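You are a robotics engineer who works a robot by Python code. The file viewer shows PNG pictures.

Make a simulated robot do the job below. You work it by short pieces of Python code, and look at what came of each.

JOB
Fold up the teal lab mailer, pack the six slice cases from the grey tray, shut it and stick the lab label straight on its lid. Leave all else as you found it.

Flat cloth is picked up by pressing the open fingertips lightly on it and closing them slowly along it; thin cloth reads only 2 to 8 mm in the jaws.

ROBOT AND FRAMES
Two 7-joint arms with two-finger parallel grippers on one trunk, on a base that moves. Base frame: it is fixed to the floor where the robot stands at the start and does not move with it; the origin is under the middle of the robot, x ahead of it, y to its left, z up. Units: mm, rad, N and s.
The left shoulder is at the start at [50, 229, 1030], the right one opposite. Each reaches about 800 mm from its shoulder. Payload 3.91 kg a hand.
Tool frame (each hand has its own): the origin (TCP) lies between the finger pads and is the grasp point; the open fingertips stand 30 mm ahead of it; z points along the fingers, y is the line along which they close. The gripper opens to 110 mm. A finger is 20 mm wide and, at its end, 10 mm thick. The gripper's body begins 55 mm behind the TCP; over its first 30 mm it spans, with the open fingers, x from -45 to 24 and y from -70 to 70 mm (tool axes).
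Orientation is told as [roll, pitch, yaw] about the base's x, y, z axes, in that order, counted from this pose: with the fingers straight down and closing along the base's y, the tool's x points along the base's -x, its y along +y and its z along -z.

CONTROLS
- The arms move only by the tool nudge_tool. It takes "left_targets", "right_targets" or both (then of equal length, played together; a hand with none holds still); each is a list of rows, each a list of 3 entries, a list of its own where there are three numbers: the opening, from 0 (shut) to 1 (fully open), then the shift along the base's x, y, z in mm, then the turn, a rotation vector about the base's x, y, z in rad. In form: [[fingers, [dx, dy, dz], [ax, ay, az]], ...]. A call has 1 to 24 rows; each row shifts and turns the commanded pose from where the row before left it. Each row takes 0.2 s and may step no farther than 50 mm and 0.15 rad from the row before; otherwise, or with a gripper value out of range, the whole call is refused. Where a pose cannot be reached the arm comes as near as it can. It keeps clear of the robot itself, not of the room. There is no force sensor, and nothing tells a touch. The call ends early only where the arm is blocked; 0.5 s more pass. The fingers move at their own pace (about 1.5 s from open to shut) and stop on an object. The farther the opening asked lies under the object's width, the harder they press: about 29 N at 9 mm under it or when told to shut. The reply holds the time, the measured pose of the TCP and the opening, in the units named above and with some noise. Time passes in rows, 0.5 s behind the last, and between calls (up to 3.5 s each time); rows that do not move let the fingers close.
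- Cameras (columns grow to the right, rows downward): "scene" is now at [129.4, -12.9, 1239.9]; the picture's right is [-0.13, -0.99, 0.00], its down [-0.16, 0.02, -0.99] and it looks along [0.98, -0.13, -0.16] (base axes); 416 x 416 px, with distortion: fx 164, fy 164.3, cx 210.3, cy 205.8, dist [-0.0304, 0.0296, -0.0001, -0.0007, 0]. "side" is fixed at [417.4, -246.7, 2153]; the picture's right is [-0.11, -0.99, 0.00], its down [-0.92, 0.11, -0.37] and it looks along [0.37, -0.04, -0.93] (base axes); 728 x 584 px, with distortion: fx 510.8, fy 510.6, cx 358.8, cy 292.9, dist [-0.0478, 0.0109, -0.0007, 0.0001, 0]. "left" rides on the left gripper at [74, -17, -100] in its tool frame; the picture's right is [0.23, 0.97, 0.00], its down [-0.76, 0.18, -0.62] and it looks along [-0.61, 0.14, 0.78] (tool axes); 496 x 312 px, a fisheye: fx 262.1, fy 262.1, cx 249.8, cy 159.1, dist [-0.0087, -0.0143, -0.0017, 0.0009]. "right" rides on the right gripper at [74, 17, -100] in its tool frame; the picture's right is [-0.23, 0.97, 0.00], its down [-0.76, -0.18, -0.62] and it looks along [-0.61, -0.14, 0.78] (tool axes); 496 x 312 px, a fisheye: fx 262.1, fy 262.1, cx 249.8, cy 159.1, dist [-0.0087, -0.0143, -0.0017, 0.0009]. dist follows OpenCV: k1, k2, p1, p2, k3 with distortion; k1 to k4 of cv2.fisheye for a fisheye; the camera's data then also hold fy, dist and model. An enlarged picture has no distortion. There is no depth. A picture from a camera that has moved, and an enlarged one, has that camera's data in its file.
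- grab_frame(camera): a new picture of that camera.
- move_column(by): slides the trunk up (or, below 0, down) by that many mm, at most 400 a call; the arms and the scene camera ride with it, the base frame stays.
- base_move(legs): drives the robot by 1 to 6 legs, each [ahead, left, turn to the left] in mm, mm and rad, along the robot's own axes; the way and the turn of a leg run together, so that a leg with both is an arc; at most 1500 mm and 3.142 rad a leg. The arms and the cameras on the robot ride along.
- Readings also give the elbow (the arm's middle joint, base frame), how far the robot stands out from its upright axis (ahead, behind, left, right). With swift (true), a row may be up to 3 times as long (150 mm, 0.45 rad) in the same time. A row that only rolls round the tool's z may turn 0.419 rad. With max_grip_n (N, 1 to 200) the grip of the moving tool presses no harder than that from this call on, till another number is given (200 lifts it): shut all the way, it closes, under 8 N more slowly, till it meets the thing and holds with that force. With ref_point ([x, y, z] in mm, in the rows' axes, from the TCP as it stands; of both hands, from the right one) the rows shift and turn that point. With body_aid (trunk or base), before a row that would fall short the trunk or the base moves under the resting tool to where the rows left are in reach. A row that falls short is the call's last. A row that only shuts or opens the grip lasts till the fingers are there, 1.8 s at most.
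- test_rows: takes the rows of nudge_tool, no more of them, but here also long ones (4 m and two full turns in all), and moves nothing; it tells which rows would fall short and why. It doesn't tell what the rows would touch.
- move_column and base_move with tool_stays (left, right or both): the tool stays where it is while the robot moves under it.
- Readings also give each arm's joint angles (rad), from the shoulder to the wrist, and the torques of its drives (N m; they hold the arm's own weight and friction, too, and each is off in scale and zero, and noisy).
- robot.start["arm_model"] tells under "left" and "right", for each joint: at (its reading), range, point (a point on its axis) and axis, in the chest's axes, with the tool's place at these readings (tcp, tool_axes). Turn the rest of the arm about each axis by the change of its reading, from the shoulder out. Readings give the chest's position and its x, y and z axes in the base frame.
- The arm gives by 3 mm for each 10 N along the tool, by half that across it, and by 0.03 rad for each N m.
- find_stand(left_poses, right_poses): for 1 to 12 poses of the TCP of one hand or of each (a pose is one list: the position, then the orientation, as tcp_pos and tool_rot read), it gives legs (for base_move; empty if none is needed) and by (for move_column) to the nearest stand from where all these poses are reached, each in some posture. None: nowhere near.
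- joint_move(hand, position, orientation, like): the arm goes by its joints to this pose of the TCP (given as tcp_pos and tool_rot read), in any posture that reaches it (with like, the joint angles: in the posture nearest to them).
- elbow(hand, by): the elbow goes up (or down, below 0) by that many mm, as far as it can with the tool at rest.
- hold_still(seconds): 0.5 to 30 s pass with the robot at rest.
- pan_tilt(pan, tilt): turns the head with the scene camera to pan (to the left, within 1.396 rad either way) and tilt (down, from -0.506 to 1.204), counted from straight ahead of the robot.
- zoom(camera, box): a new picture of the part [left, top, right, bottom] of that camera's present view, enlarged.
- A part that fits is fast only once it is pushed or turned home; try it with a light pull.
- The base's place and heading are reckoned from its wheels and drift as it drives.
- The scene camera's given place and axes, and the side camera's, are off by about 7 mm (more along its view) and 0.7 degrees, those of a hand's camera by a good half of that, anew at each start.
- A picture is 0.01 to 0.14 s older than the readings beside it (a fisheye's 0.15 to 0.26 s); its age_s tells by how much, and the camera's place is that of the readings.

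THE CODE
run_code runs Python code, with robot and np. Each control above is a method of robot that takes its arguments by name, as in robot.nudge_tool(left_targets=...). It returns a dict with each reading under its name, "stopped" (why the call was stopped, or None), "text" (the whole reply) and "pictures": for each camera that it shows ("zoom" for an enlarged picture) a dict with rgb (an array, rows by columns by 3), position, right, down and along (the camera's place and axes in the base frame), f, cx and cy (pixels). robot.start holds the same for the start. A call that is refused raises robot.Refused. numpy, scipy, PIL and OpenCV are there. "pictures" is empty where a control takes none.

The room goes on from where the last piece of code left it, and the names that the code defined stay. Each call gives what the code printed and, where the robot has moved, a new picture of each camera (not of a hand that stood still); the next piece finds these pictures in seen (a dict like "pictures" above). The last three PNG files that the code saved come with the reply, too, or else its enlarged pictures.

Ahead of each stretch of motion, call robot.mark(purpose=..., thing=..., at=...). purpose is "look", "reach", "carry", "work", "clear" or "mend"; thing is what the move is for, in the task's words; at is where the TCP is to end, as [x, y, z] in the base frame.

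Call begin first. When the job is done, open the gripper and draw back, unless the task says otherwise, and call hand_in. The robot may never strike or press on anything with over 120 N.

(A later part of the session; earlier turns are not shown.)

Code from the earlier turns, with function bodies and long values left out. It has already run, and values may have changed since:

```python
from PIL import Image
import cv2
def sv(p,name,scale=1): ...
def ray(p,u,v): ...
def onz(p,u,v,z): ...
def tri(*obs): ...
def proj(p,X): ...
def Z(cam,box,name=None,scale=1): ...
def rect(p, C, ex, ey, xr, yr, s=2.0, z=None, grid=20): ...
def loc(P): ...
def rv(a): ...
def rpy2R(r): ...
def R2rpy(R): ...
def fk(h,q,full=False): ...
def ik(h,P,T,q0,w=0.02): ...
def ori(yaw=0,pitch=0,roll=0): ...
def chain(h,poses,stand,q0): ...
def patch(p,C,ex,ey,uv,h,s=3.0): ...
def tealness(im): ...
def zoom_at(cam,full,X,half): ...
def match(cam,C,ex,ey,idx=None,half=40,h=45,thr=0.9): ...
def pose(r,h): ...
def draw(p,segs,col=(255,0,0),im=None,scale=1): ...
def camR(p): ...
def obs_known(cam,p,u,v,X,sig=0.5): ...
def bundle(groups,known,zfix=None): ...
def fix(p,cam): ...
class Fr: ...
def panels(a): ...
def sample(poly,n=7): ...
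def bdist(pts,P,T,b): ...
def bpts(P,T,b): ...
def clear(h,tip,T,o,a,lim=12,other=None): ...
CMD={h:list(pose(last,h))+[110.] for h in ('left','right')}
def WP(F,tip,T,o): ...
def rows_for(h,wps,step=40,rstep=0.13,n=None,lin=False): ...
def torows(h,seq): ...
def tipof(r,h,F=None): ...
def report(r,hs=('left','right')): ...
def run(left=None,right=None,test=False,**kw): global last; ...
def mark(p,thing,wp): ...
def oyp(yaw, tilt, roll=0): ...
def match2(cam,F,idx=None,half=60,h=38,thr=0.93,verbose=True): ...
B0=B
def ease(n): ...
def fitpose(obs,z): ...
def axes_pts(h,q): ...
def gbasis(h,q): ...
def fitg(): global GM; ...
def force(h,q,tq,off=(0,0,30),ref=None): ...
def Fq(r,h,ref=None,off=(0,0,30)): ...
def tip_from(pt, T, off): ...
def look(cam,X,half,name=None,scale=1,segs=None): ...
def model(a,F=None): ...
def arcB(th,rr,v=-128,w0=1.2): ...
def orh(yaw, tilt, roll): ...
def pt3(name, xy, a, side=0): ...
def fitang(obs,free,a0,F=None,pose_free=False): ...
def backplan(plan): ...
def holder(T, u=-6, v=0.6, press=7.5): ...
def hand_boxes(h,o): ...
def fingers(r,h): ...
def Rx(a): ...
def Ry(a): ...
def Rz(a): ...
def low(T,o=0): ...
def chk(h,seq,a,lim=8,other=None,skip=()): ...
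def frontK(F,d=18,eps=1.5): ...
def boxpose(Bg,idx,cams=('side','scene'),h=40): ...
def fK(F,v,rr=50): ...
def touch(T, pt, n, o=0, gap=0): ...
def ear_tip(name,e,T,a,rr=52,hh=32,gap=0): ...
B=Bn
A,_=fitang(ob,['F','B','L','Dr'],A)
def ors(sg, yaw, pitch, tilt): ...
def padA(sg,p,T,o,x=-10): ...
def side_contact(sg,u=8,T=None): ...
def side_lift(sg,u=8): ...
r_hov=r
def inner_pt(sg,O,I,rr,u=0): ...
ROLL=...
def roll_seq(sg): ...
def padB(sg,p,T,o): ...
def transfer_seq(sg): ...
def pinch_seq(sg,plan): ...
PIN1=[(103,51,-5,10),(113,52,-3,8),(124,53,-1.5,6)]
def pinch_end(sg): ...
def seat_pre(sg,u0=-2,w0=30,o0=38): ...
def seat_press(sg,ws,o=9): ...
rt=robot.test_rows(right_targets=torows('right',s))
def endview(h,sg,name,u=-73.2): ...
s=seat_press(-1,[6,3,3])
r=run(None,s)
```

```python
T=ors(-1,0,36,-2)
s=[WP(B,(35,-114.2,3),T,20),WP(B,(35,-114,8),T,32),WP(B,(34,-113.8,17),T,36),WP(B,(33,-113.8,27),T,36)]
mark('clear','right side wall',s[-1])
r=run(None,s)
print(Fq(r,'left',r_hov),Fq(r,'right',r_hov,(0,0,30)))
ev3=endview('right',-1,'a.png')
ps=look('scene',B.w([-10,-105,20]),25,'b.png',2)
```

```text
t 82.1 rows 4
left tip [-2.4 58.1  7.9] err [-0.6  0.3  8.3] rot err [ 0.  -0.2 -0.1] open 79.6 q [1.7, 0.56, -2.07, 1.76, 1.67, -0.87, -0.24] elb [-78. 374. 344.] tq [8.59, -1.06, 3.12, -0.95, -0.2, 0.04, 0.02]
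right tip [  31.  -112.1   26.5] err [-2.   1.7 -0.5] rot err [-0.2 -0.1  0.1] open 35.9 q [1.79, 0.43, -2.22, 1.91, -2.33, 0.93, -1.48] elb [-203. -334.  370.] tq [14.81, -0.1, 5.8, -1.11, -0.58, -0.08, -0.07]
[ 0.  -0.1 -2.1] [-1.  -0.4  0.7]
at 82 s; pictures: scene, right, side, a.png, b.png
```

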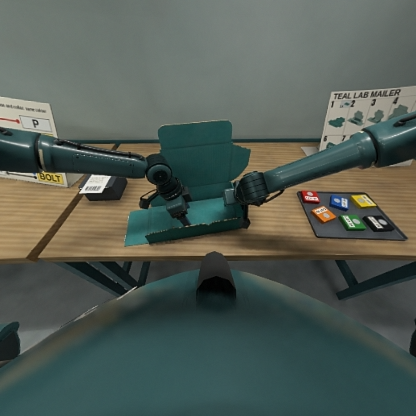

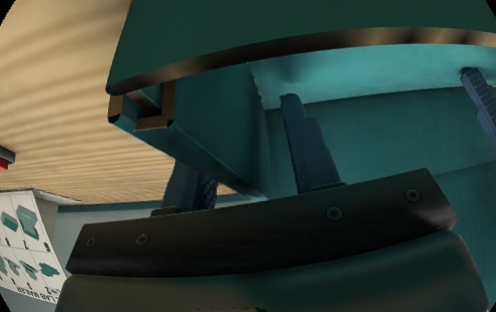

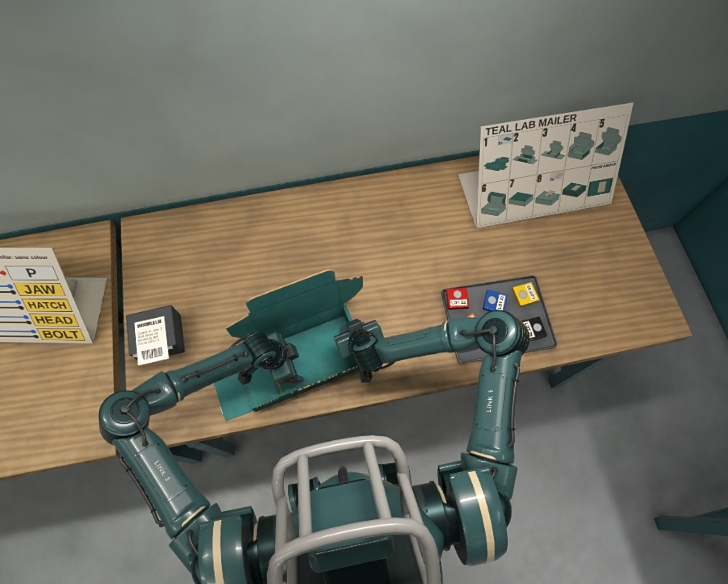

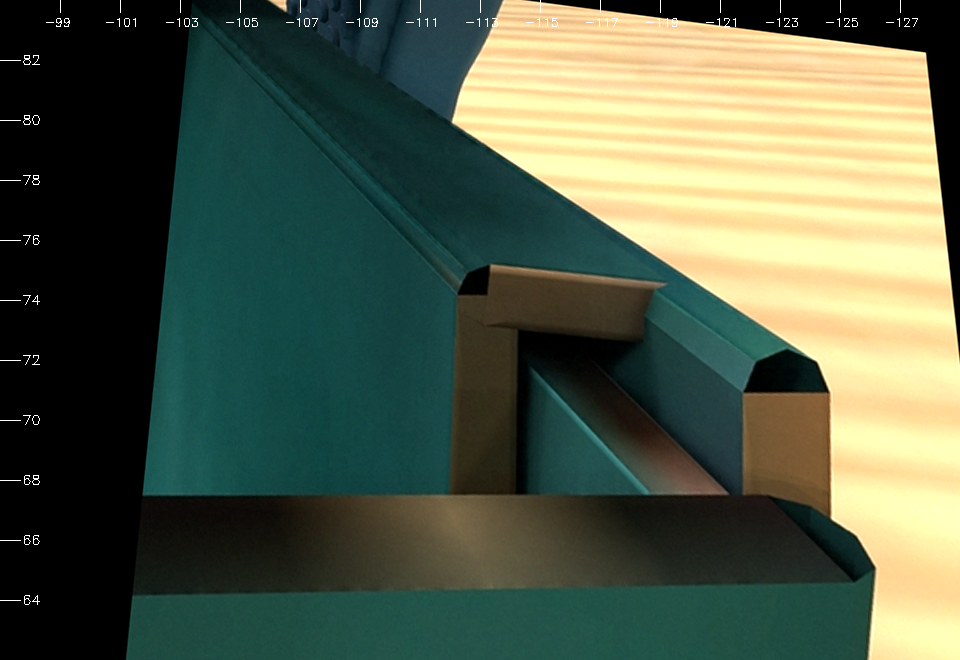

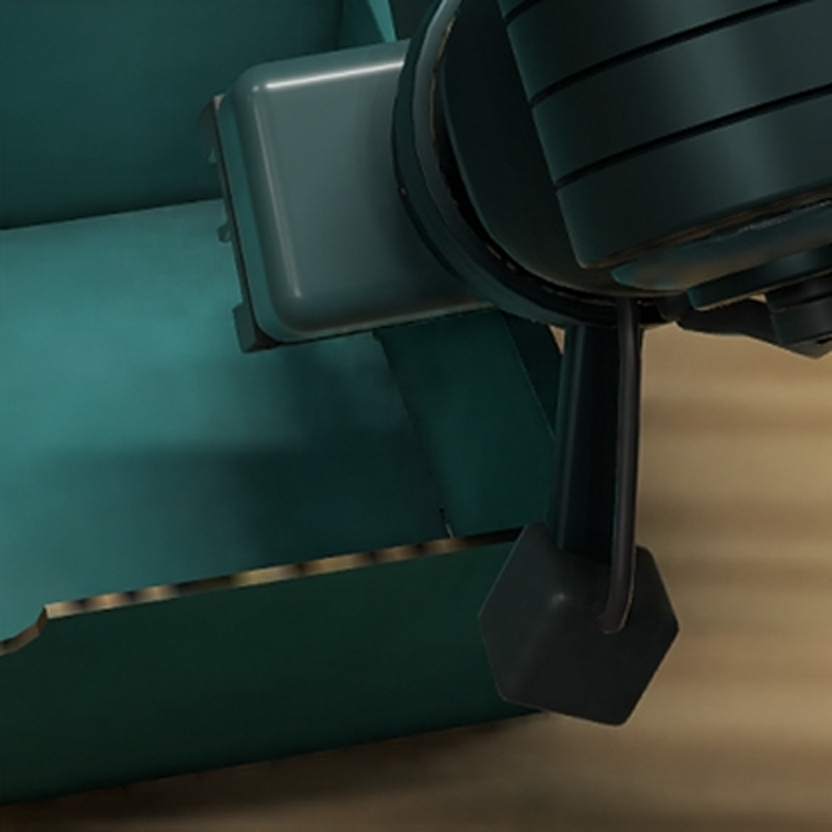

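```python
A.update(eFr=90,eBr=90,Or=90,Ir=180,F=85,B=85,L=2)
TR0=ori(0,0,0)
sr_=rows_for('right',[WP(B,(20,-113.5,62),ori(0,24,0),38),WP(B,(6,-108,92),ori(0,11,0),40),WP(B,(0,-72,90),ori(0,3,0),40),WP(B,(0,-66,55),TR0,40),WP(B,(0,-66,18),TR0,40)],step=30)+[WP(B,(0,-66,w),TR0,40) for w in(8,2,-3.5)]
TEl=ori(0,0,-40)
e0=ear_tip('eFl',0,TEl,A,gap=12)
sl_=rows_for('left',[WP(B,(-2,60,45),ori(-82,0,-16),70),WP(B,(-25,110,88),ori(-52,0,-24),35),WP(B,(-95,165,85),ori(-18,0,-34),5),WP(B,e0+[-6,0,22],ori(-4,0,-39),0),WP(B,e0,TEl,0)],rstep=0.14)
print(len(sl_),len(sr_),e0)
chk('right',sr_,A,other=('left',sl_),skip=('table',)); chk('left',sl_,A)
N=max(len(sl_),len(sr_)); pad=lambda s:s+[s[-1]]*(N-len(s))
rt=robot.test_rows(left_targets=torows('left',pad(sl_)),right_targets=torows('right',pad(sr_))); print(rt['text'])
```

```text
12 10 [-103.   167.7   31.8]
right 7 [  0. -66.   8.] ['fA-base 5', 'fB-base 6']
right 8 [  0. -66.   2.] ['fA-base -0', 'fB-base 2']
right 9 [  0. -66.  -4.] ['fA-base -0', 'fB-base 2', 'rail-Or 7', 'rail-Ir 7']
every row is in reach
at 82 s; pictures: scene, side
```

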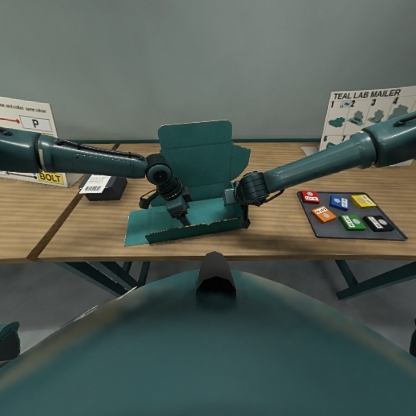

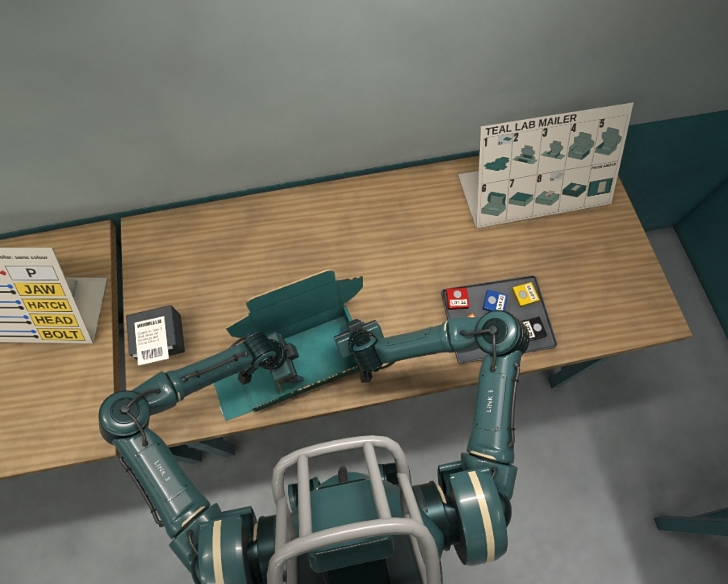

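```python
sr_[-1]=WP(B,(0,-66,-5),TR0,40)
mark('reach','front left ear of the teal lab mailer',sl_[-1])
r=run(sl_,sr_); r_e=r
print(Fq(r,'left'),Fq(r,'right'))
Bn=boxpose(B,[0,1,4,5])
pd=look('side',B.w([0,40,30]),100,'a.png',1.5,model(A))
ps=look('scene',B.w([0,40,30]),80,'b.png',2,model(A))
```

```text
t 85.9 rows 12
left tip [-103.8  168.    29.8] err [-0.8  0.3 -2. ] rot err [ 0.1 -0.2 -0.1] open 0.0 q [1.7, 1.34, -2.18, 2.27, 1.73, -0.58, 0.87] elb [-227.  557.  312.] tq [8.38, -1.04, 8.34, 0.42, 0.37, 0.36, 0.04]
right tip [ -0.  -65.2   4.3] err [-0.   0.8  9.3] rot err [-0.1 -0.4  0.1] open 39.9 q [1.71, 0.23, -2.07, 1.47, -1.38, 1.13, -2.17] elb [-170. -278.  349.] tq [8.43, -0.37, 1.19, -0.99, -0.48, -0.74, -0.1]
[-0.1 -3.5 -2.3] [-3.7 -2.1 24.9]
side 0:0.99(-0.3,2.0) 1:0.99(-0.3,1.3) 4:1.00(-1.7,2.3) 5:0.48(-20.0,-3.0)
scene 0:0.99(-0.7,1.3) 1:0.38(20.0,1.3) 4:0.91(0.0,1.0) 5:0.69(-2.0,-4.0)
Fr(777.4,-180.8,858.2,15.58deg) [0.2 0.2 0.3 0.6]
at 86 s; pictures: scene, right, left, side, a.png, b.png
```

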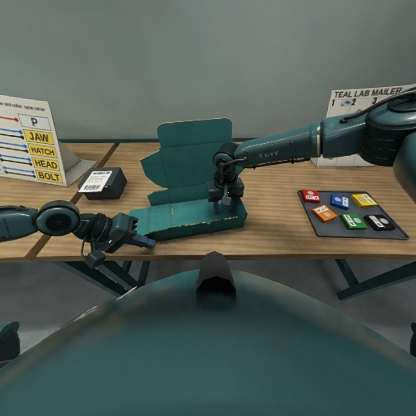

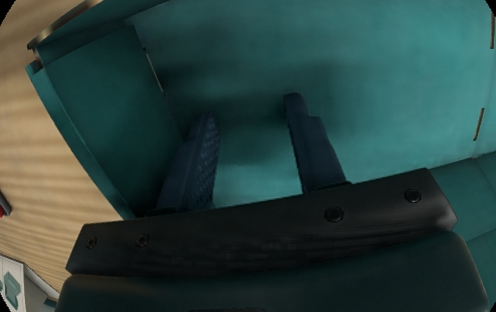

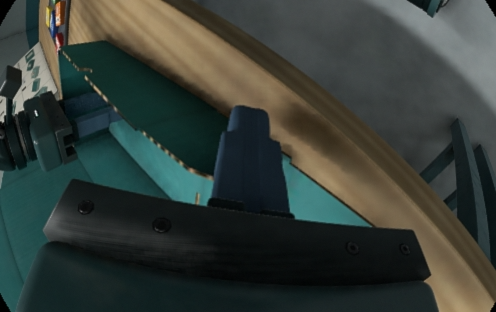

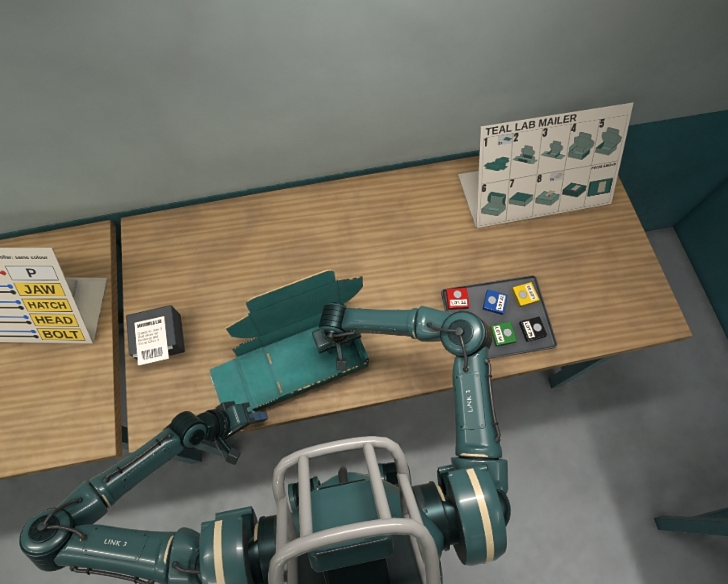

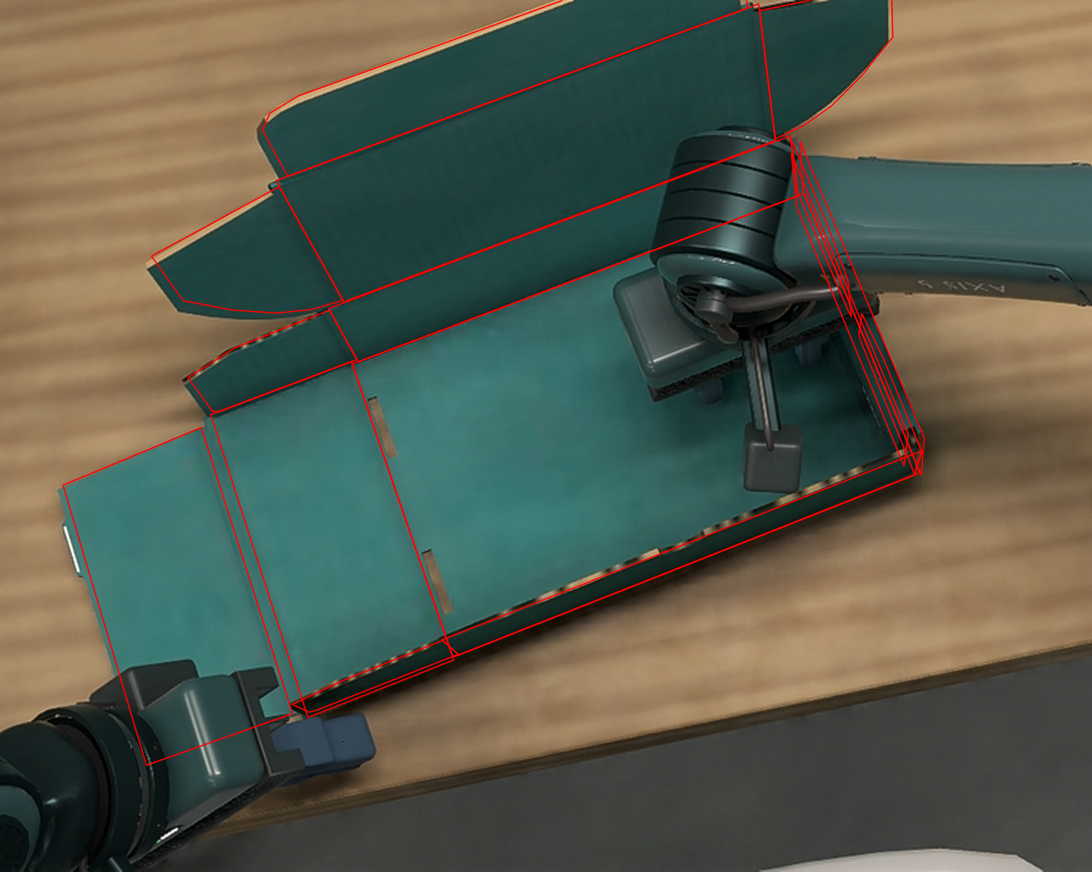

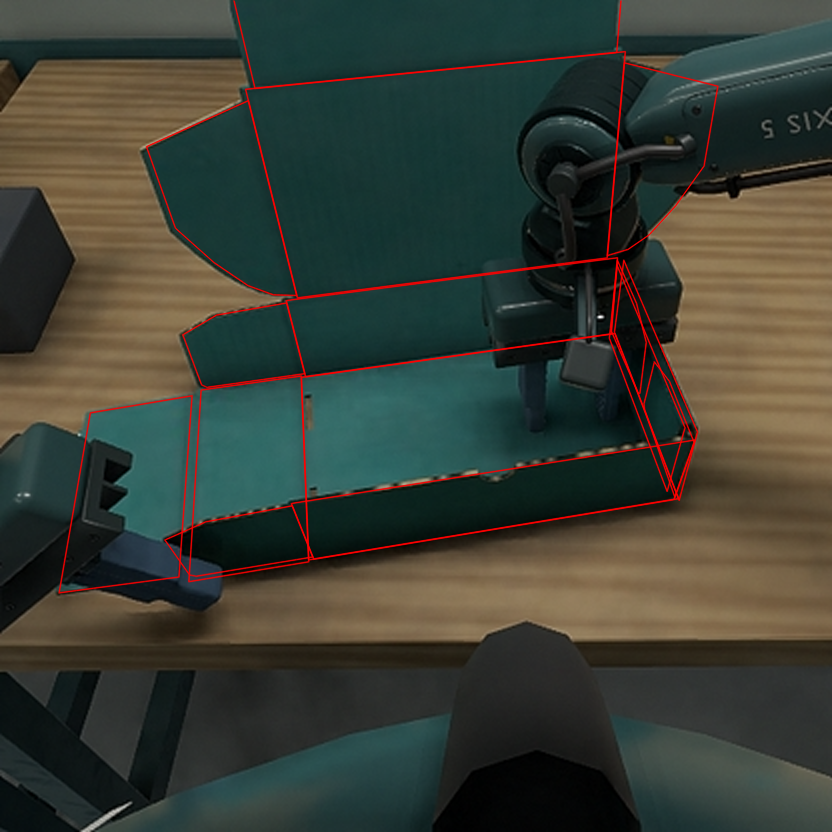

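```python
B=Fr(777.2,-180.9,858.2,np.radians(15.25))
ES=[10,28,46,64,82,98,112,124,133,133]
TE2l=ori(10,3,-47)
s1=[WP(B,ear_tip('eFl',e,TEl,A),TEl,0) for e in ES]+[WP(B,ear_tip('eFl',e,TEl,A),TEl,0) for e in(114,90)]
oth=('right',[CMD['right']])
chk('left',s1,lambda i:dict(A,eFl=(ES+[114,90])[i]),other=oth,skip=('fA-eFl','fB-eFl'))
c0=CMD['left']; CMD['left']=list(s1[-1])
b0=ear_tip('eBl',0,TE2l,A,gap=8)
s2=rows_for('left',[WP(B,(10,170,32),ori(4,1,-43),0),WP(B,(65,210,32),TE2l,0),WP(B,(102,205,32),TE2l,0),WP(B,b0,TE2l,0)],step=32)
chk('left',s2,dict(A,eFl=86))
s3=[WP(B,ear_tip('eBl',e,TE2l,A),TE2l,0) for e in ES+[114,90]]
chk('left',s3,lambda i:dict(A,eFl=86,eBl=(ES+[114,90])[i]),other=oth,skip=('fA-eBl','fB-eBl'))
T3l,scl=side_contact(1)
CMD['left']=list(s3[-1])
s4=rows_for('left',[WP(B,(28,165,48),ori(8,3,-42),10),WP(B,(12,205,54),ori(2,1,-22),65),WP(B,padA(1,(8,273,24),T3l,110),T3l,110)])+scl[:1]; CMD['left']=c0
chk('left',s4,dict(A,eFl=86,eBl=88),skip=('table',))
# dispenser clearance
DISP=B0.w(np.array([[u,v,w] for u in np.linspace(-33,110,12) for v in np.linspace(325,445,10) for w in(0,35,73)]))
def dclear(h,seq,pts):
    return min(bdist(pts,P,T,b) for P,T,o in seq for b in hand_boxes(h,o).values())
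print('dispenser',dclear('left',s1+s2+s3+s4,DISP))
rt=robot.test_rows(left_targets=torows('left',s1[1::3]+s2[::2]+s3[1::3]+s4[::2]+side_lift(1)[1::2])); print(rt['text'])
```

```text
left 0 [-83. 169.  34.] ['fA2-eFl 2', 'fB2-eFl 1']
left 1 [-67. 168.  35.] ['fB2-eFl 5']
left 6 [ 99. 168.  32.] ['fA-eBl 6', 'fB-eBl 6', 'fA2-eBl 5', 'fB2-eBl 5']
left 0 [ 81. 169.  34.] ['fA2-eBl 1', 'fB2-eBl -0']
left 1 [ 66. 168.  35.] ['fB2-eBl 6']
dispenser -8.958087884080971
every row is in reach
at 86 s; pictures: scene, side
```

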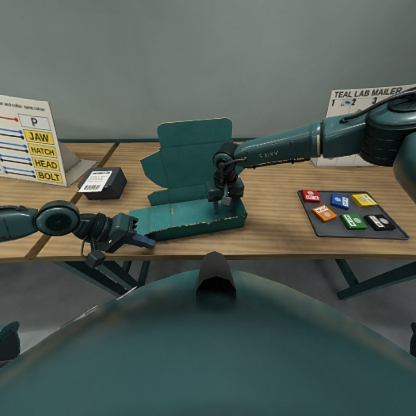

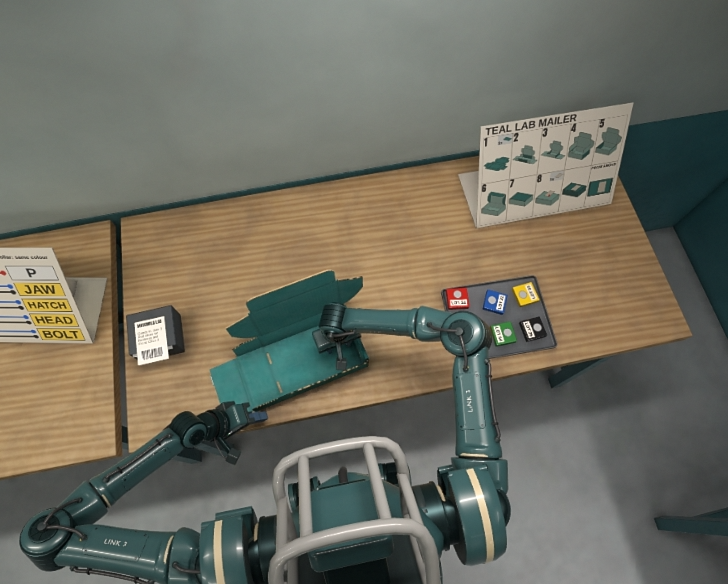

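```python
Xd=B0.w([30,385,60])
d1=look('side',Xd,45,'a.png',1.4); d2=look('scene',Xd,32,'b.png',2.2)
```

```text
at 86 s; pictures: a.png, b.png
```

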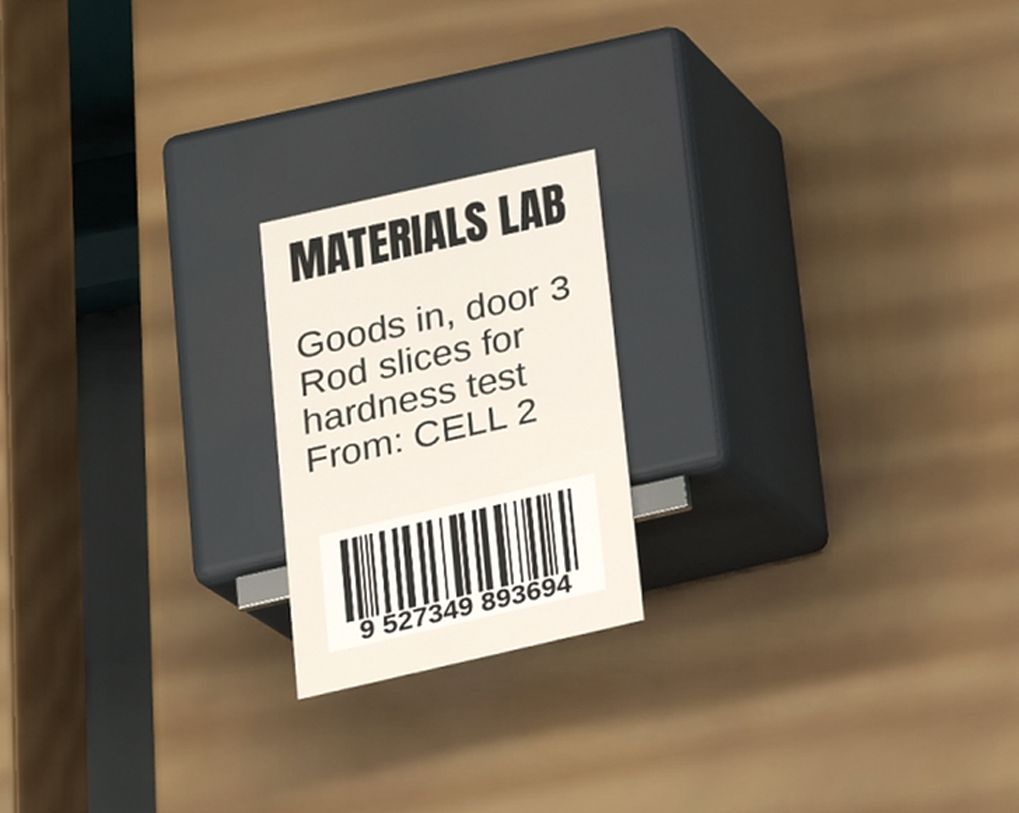

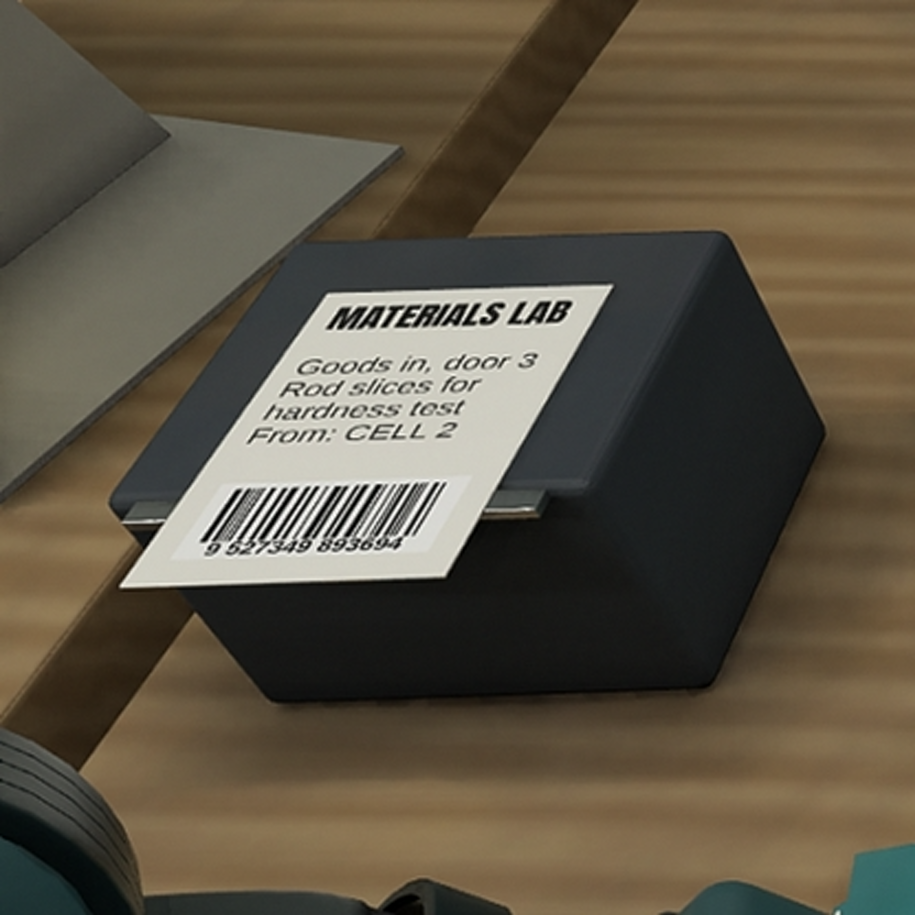

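```python
def T2v(a,b): x,e=tri((d1,a[0]/1.4,a[1]/1.4),(d2,b[0]/2.2,b[1]/2.2)); print(x,e,B.l(x)); return x
LAB=np.array([T2v(*p) for p in[((298,698),(119,587)),((643,620),(446,577)),((595,149),(613,284)),((260,223),(327,293))]])
DP=np.array([T2v(*p) for p in[((724,466),(585,496)),((678,28),(724,232)),((827,546),(714,685)),((198,582),(108,503)),((691,509),(537,517)),((239,609),(121,524))]])
print([np.linalg.norm(LAB[i]-LAB[(i+1)%4]).round(1) for i in range(4)])
e=(LAB[2]+LAB[3]-LAB[0]-LAB[1]); LF=Fr(*((LAB[0]+LAB[1])/2),np.arctan2(e[1],e[0])); print(LF,LF.l(DP))
DISP=np.vstack([LF.w(np.array([[u,v,w] for u in np.linspace(33,138,12) for v in np.linspace(-60,60,13) for w in(-72,-50,-25,0)])),LF.w(np.array([[u,v,0] for u in(0,8,16,24) for v in np.linspace(-38,38,9)]+[[25,v,-2] for v in(-52,52)]))])
c0=CMD['left']; CMD['left']=list(s1[-1])
TE2l=ori(10,3,-44); b0=ear_tip('eBl',0,TE2l,A,gap=6)
s2=rows_for('left',[WP(B,(10,168,34),ori(4,1,-38),0),WP(B,(62,204,44),ori(9,3,-33),0),WP(B,(98,200,44),ori(10,3,-35),0),WP(B,b0+[0,2,4],TE2l,0)],step=30)
chk('left',s2,dict(A,eFl=86))
s3=[WP(B,ear_tip('eBl',e,TE2l,A),TE2l,0) for e in ES+[114,90]]
chk('left',s3,lambda i:dict(A,eFl=86,eBl=(ES+[114,90])[i]),other=oth,skip=('fA-eBl','fB-eBl'))
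CMD['left']=list(s3[-1])
s4=rows_for('left',[WP(B,(28,165,48),ori(8,3,-40),10),WP(B,(12,205,54),ori(2,1,-22),65),WP(B,padA(1,(8,273,24),T3l,110),T3l,110)])+scl[:1]; CMD['left']=c0
print('dispenser',[round(dclear('left',x,DISP)) for x in(s1,s2,s3,s4)])
```

```text
[785.2 248.9 933.4] [0.4, 0.4] [120.8 412.6  75.2]
[794.5 173.8 932.9] [0.7, 0.7] [110.  337.7  74.7]
[906.7 186.8 933.7] [0.6, 0.6] [221.6 320.7  75.5]
[897.7 262.1 933.5] [0.5, 0.5] [232.8 395.7  75.3]
[829.  158.2 929. ] [0.3, 0.3] [139.1 313.5  70.8]
[935.1 169.6 931.2] [0.3, 0.3] [244.5 296.6  73. ]
[829.6 156.4 859.8] [1.0, 1.0] [139.3 311.6   1.6]
[815.4 272.8 931.2] [0.7, 0.7] [156.2 427.7  73. ]
[819.3 164.9 930.3] [0.2, 0.2] [131.6 322.6  72.1]
[807.4 263.2 932.3] [0.3, 0.3] [146.  420.6  74.1]
[np.float64(75.6), np.float64(113.0), np.float64(75.9), np.float64(113.2)]
Fr(789.9,211.4,933.2,6.64deg) [[ 32.7 -57.4  -4.2]
 [139.5 -58.3  -2. ]
 [ 33.1 -59.3 -73.4]
 [ 32.4  58.1  -2. ]
 [ 23.9 -49.6  -2.9]
 [ 23.4  49.5  -0.8]]
left 4 [ 82. 203.  44.] ['fB-eBl 6']
left 6 [ 97. 170.  36.] ['fA-eBl 4', 'fB-eBl 4', 'fA2-eBl 3', 'fB2-eBl 3']
left 0 [ 81. 169.  34.] ['fA2-eBl -0', 'fB2-eBl -1']
left 1 [ 66. 168.  35.] ['fA2-eBl 8', 'fB2-eBl 5']
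dispenser [130, 27, 36, 87]
at 86 s; pictures: none, as the robot has not moved
```

```python
mark('work','front left ear: fold in',s1[9]); r=run(s1)
mark('work','back left ear: fold in',s3[9]); r=run(s2+s3)
mark('reach','left side wall',s4[-1]); r=run(s4); r_hov=r
A.update(eFl=87,eBl=87)
pd=look('side',B.w([0,130,30]),75,'a.png',1.5,model(A))
pr=look('left',B.w([0,265,3]),60,'b.png',1.5,model(A)+fingers(r,'left'))
```

```text
t 88.7 rows 12
left tip [-26.4 125.4  37. ] err [-0.   1.4 -1.5] rot err [ 0.  -0.1 -0. ] open 0.0 q [1.66, 1.08, -2.07, 2.0, 1.94, -0.58, 0.79] elb [-159.  508.  324.] tq [13.54, -0.53, 9.2, -0.39, 0.25, 0.35, 0.11]
right tip [ -0.3 -66.6   4.3] err [0.  0.9 9.3] rot err [-0.1 -0.4  0.1] open 39.9 q [1.7, 0.22, -2.07, 1.47, -1.38, 1.12, -2.17] elb [-172. -279.  350.] tq [8.9, -0.56, 1.07, -0.95, -0.38, -0.4, -0.09]
t 93.1 rows 19
left tip [ 27.3 124.1  40.5] err [ 0.9 -0.9  2. ] rot err [-0.2 -0.2  0.1] open 0.0 q [1.59, 1.03, -2.0, 1.83, 2.13, -0.56, 0.74] elb [-150.  500.  318.] tq [14.64, -0.07, 9.39, -0.55, 0.29, 0.34, 0.14]
right tip [ -0.2 -66.7   4.3] err [0.1 0.8 9.3] rot err [-0.2 -0.4  0.1] open 39.9 q [1.7, 0.23, -2.07, 1.47, -1.38, 1.12, -2.17] elb [-172. -282.  350.] tq [8.84, -0.13, 1.13, -1.08, -0.47, -0.69, -0.13]
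t 95.4 rows 9
left tip [ -3.3 219.5  10.9] err [ 1.6  0.8 -0.5] rot err [ 0.1 -0.   0.1] open 109.7 q [1.8, 0.92, -2.16, 1.92, 1.59, -1.09, 1.09] elb [-130.  477.  353.] tq [15.43, -0.22, 8.87, -0.63, 0.07, 0.05, 0.08]
right tip [ -0.2 -66.7   4.3] err [0.1 0.8 9.3] rot err [-0.2 -0.4  0.1] open 39.9 q [1.7, 0.23, -2.07, 1.47, -1.38, 1.12, -2.17] elb [-172. -279.  349.] tq [8.58, -0.38, 1.19, -1.28, -0.49, -0.65, -0.11]
at 95 s; pictures: scene, left, side, a.png, b.png
```

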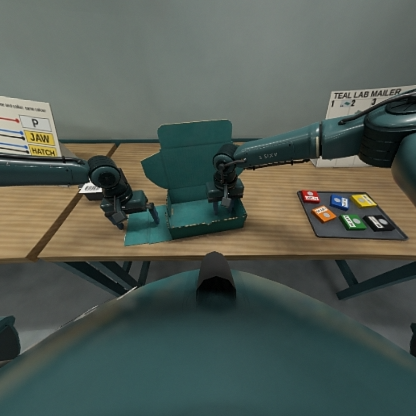

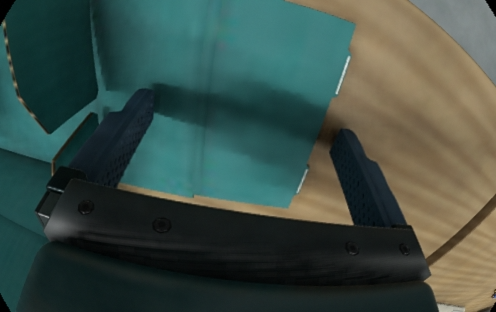

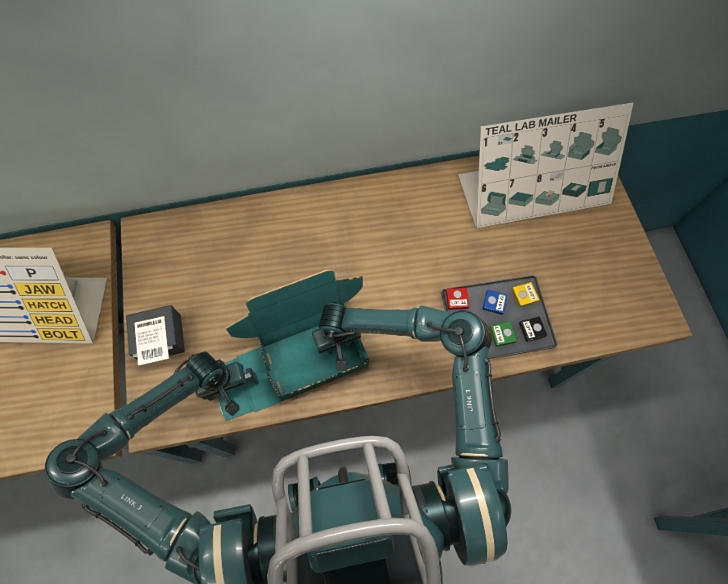

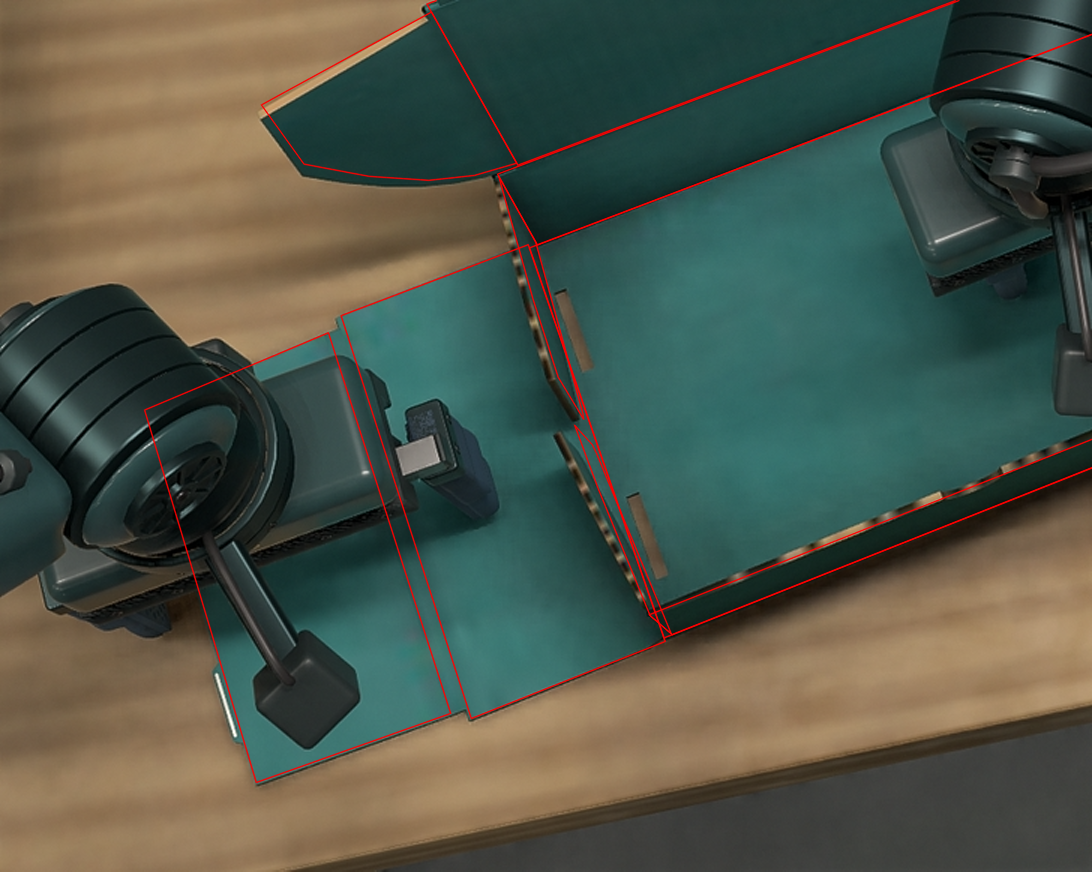

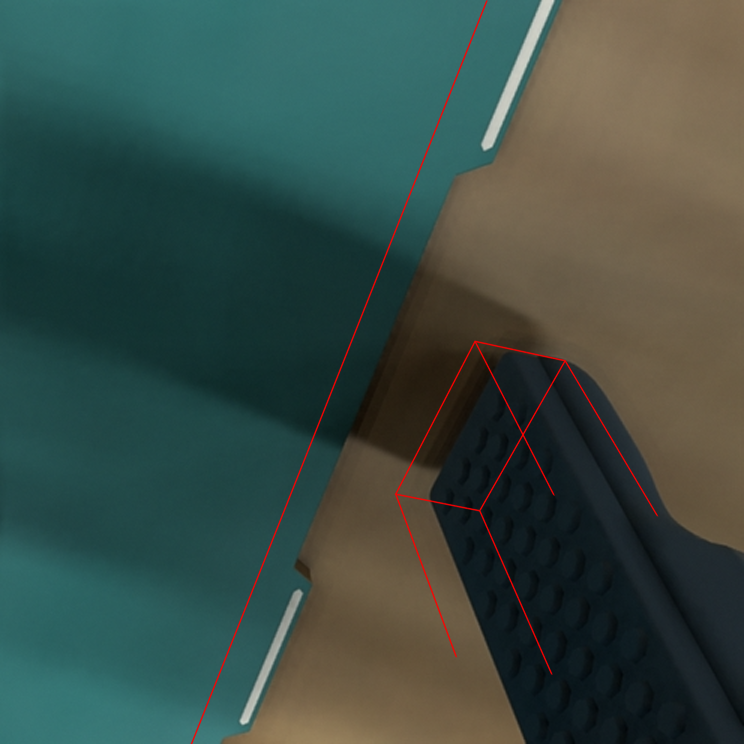

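```python
sc2=[WP(B,padA(1,(8,v,w),T3l,110),T3l,110) for v,w in[(272,1.5),(268.5,-1.0),(264,-1.2),(260.5,-1.2),(258.3,-1.0)]]
mark('work','left side wall: fold up',sc2[-1])
r=run(sc2)
print(Fq(r,'left',r_hov,(0,60,30)),Fq(r,'right',r_hov))
pr=look('left',B.w([0,260,3]),42,'b.png',1.5)
```

```text
t 96.6 rows 5
left tip [ -4.3 211.6   4.3] err [0.5 7.6 2. ] rot err [ 1.7 -0.   0.5] open 110.0 q [1.78, 0.87, -2.15, 1.91, 1.58, -1.1, 1.14] elb [-119.  462.  354.] tq [13.01, -4.06, 11.67, 0.06, 0.77, 2.31, -0.02]
right tip [ -0.2 -66.6   4.3] err [0.1 0.9 9.3] rot err [-0.2 -0.4  0.1] open 39.9 q [1.7, 0.23, -2.07, 1.47, -1.38, 1.12, -2.17] elb [-172. -279.  349.] tq [8.58, -0.3, 1.73, -0.54, -0.27, -0.85, -0.16]
[-2.7  9.4  6.5] [ 0.8 -1.1 -0.5]
at 97 s; pictures: scene, left, side, b.png
```

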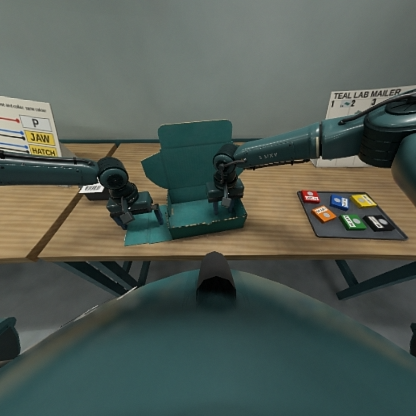

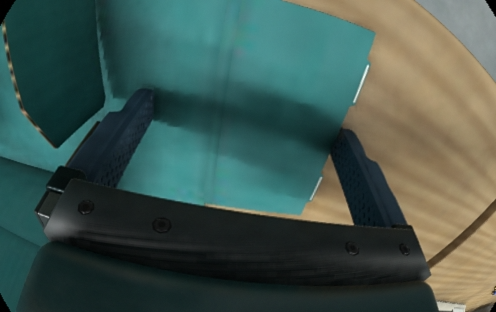

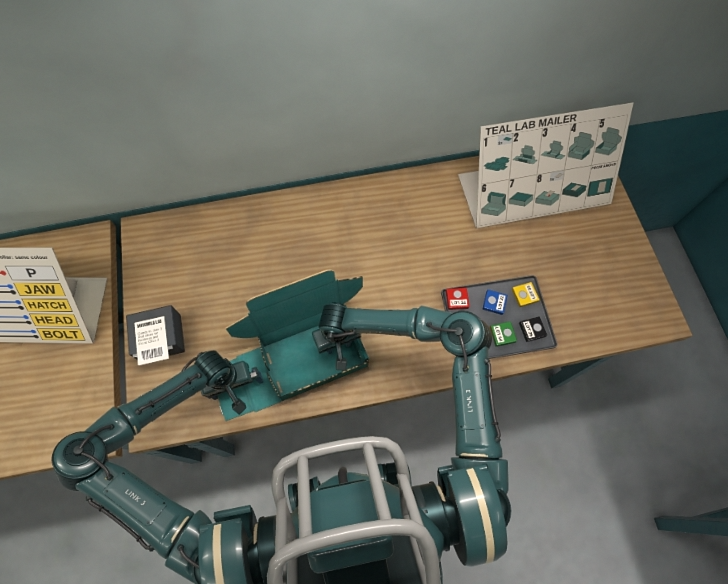

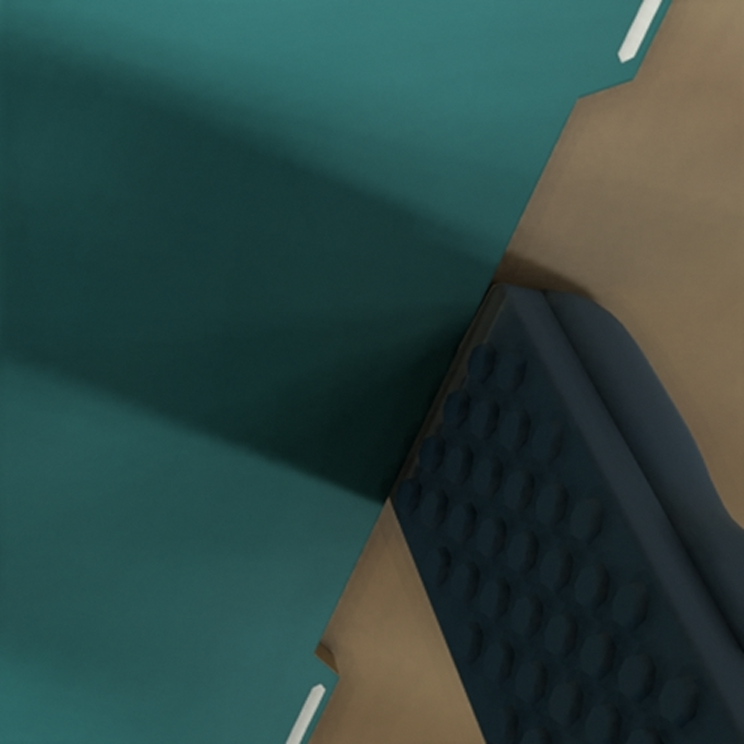

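```python
LIFT=[(2.5,140.3,4.5,3,6),(9,139.8,7,1.5,12),(19,138.4,10,0,18),(31,136.6,13,-2,22),(43,134.2,16,-3,22),(55,131,18,-3,20),(67,127,18,-3,16),(79,124,17,-2,12)]
s=[WP(B,padA(1,(8,258.3,0.0),T3l,110),T3l,110)]+side_lift(1)
mark('work','left side wall: fold up',s[-1])
r=run(s)
print(Fq(r,'left',r_hov,(0,32,30)),Fq(r,'right',r_hov))
A.update(Ol=66,Il=34)
pr=look('left',B.w([0,140,100]),110,'b.png',1.5,model(A))
ps=look('scene',B.w([0,130,70]),55,'a.png',2,model(A))
s=roll_seq(1)
chk('left',s+transfer_seq(1),lambda i:dict(A,Ol=90 if i>6 else ROLL[i][0],Il=95 if i>6 else ROLL[i][1],eFl=90,eBl=90),other=('right',[CMD['right']]),skip=('fA-','fB-'))
```

```text
t 98.9 rows 9
left tip [  0.2 109.5 130.2] err [ 0.9 -0.5  1. ] rot err [ 0.1 -0.1 -0.2] open 63.6 q [1.95, 0.84, -1.96, 2.07, 1.57, -1.05, 1.49] elb [-123.  456.  398.] tq [14.03, -0.93, 9.24, -1.3, -0.02, 0.46, 0.07]
right tip [  0.1 -67.    4.3] err [0.4 0.5 9.3] rot err [-0.2 -0.4  0.1] open 40.0 q [1.7, 0.23, -2.07, 1.47, -1.39, 1.12, -2.17] elb [-172. -278.  348.] tq [8.2, -0.15, 1.42, -0.78, -0.28, -0.83, -0.12]
[-0.2  1.3  2.3] [ 0.6 -1.   0.4]
left 5 [-2. 53. 81.] ['body-OTHER.wrist 20']
left 6 [-2. 58. 74.] ['body-OTHER.wrist 20']
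left 8 [-2. 63. 74.] ['rail-OTHER.wrist 17', 'body-OTHER.wrist 12']
left 9 [-2. 63. 74.] ['rail-OTHER.body 20', 'rail-OTHER.flange 20', 'rail-OTHER.wrist 12', 'body-OTHER.flange 16', 'body-OTHER.wrist 4', 'wrist-OTHER.wrist 12']
left 10 [-2. 70. 75.] ['rail-OTHER.wrist 18', 'body-OTHER.wrist 11', 'wrist-OTHER.wrist 19']
left 11 [-2. 77. 76.] ['body-OTHER.wrist 18']
at 99 s; pictures: scene, left, side, b.png, a.png
```

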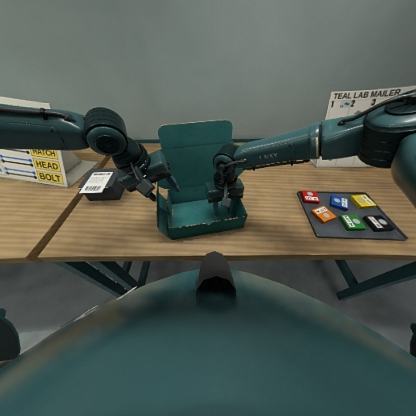

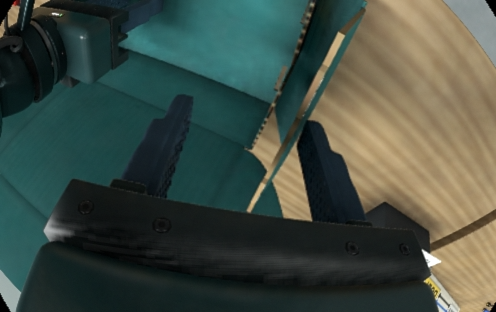

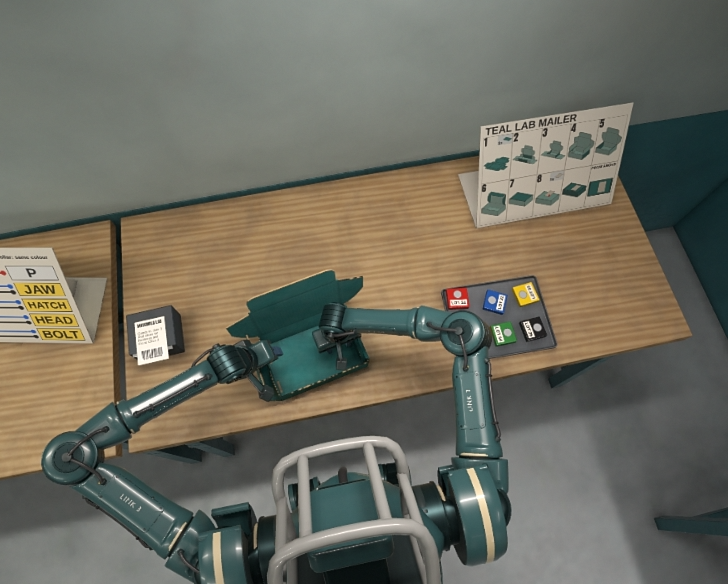

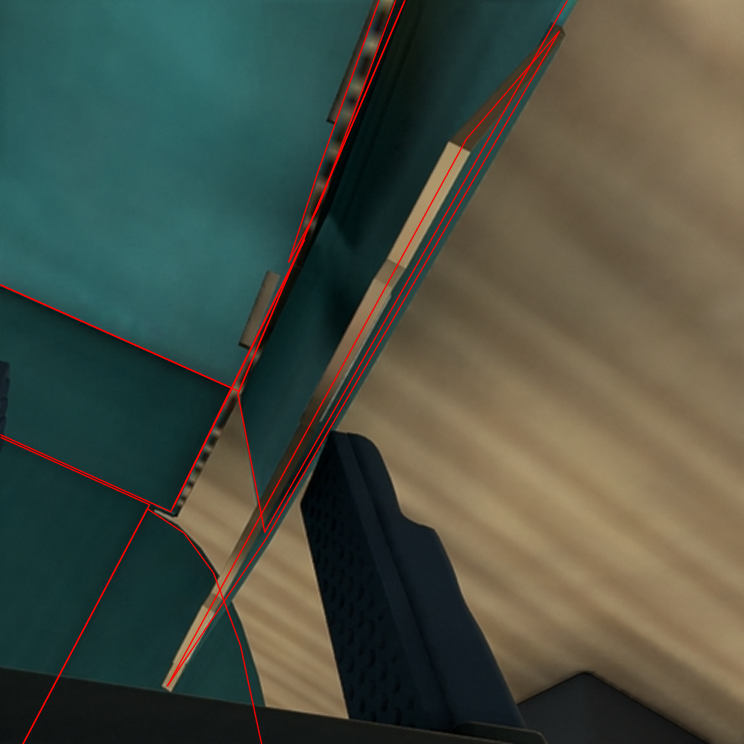

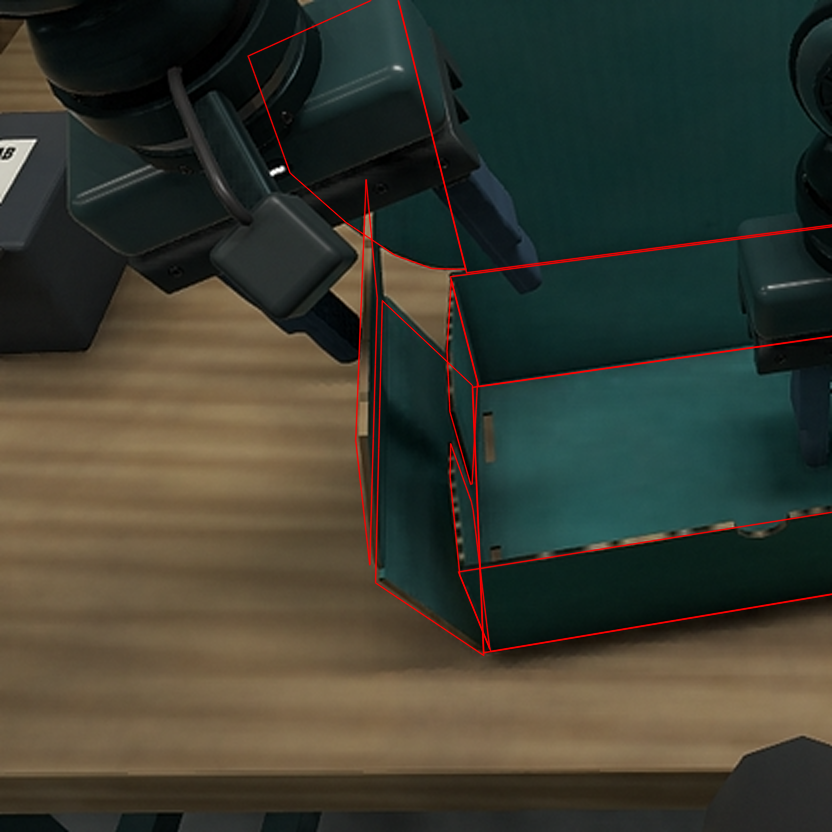

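```python
ROLL=[(77,35,52,15,9,60),(86,38,51,13,6,54),(90,48,50,11,3,46),(90,62,50,10,1,38),(90,76,49,8,0,32),(90,87,49,6,0,25),(90,93,49,3,0,13)]
def transfer_seq(sg):
    p=inner_pt(sg,90,93,51,-2)+[0,0,0.3]; s=[]
    for tl,o in[(0,2),(-3,0),(-4.5,12),(-6,26),(-7.5,40),(-8.5,54),(-8,67),(-7,70)]:
        T=ors(sg,0,0,tl); s.append(WP(B,padB(sg,p,T,o),T,o))
    return s
s=roll_seq(1)+transfer_seq(1)+pinch_seq(1,PIN1)
chk('left',s,A,other=('right',[CMD['right']]),skip=('fA-','fB-','fA2-','fB2-','-Il','-Ol'))
rt=robot.test_rows(left_targets=torows('left',s)); print(rt['text'])
if 'every row' in rt['text']:
    mark('work','left side wall: roll over',s[-1])
    r=run(s)
    print(Fq(r,'left',r_hov,(0,-30,30)),Fq(r,'right',r_hov))
    A.update(Ol=90,Il=124,eFl=90,eBl=90)
    pr=look('left',B.w([0,100,70]),130,'b.png',1.5,model(A))
    ps=look('scene',B.w([0,100,50]),45,'a.png',2,model(A))
```

```text
left 8 [-2. 62. 76.] ['rail-OTHER.wrist 20', 'body-OTHER.wrist 15']
left 9 [-2. 68. 76.] ['body-OTHER.wrist 18']
every row is in reach
t 102.9 rows 18
left tip [-1.8 94.4 47.3] err [ 0.2 -2.2 -0.6] rot err [-0.5 -0.   0.1] open 58.3 q [1.8, 0.51, -2.04, 1.76, 1.71, -1.21, 1.38] elb [-75. 363. 375.] tq [16.56, 0.1, 8.32, -1.42, 0.01, -0.1, 0.06]
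right tip [  0.1 -67.    4.3] err [0.4 0.5 9.3] rot err [-0.2 -0.4  0.1] open 40.0 q [1.7, 0.23, -2.07, 1.46, -1.39, 1.12, -2.17] elb [-172. -279.  349.] tq [8.15, -0.78, 1.31, -0.74, -0.27, -0.65, -0.11]
[0.  0.3 3.4] [ 1.1 -0.5  0.2]
at 103 s; pictures: scene, left, side, b.png, a.png
```

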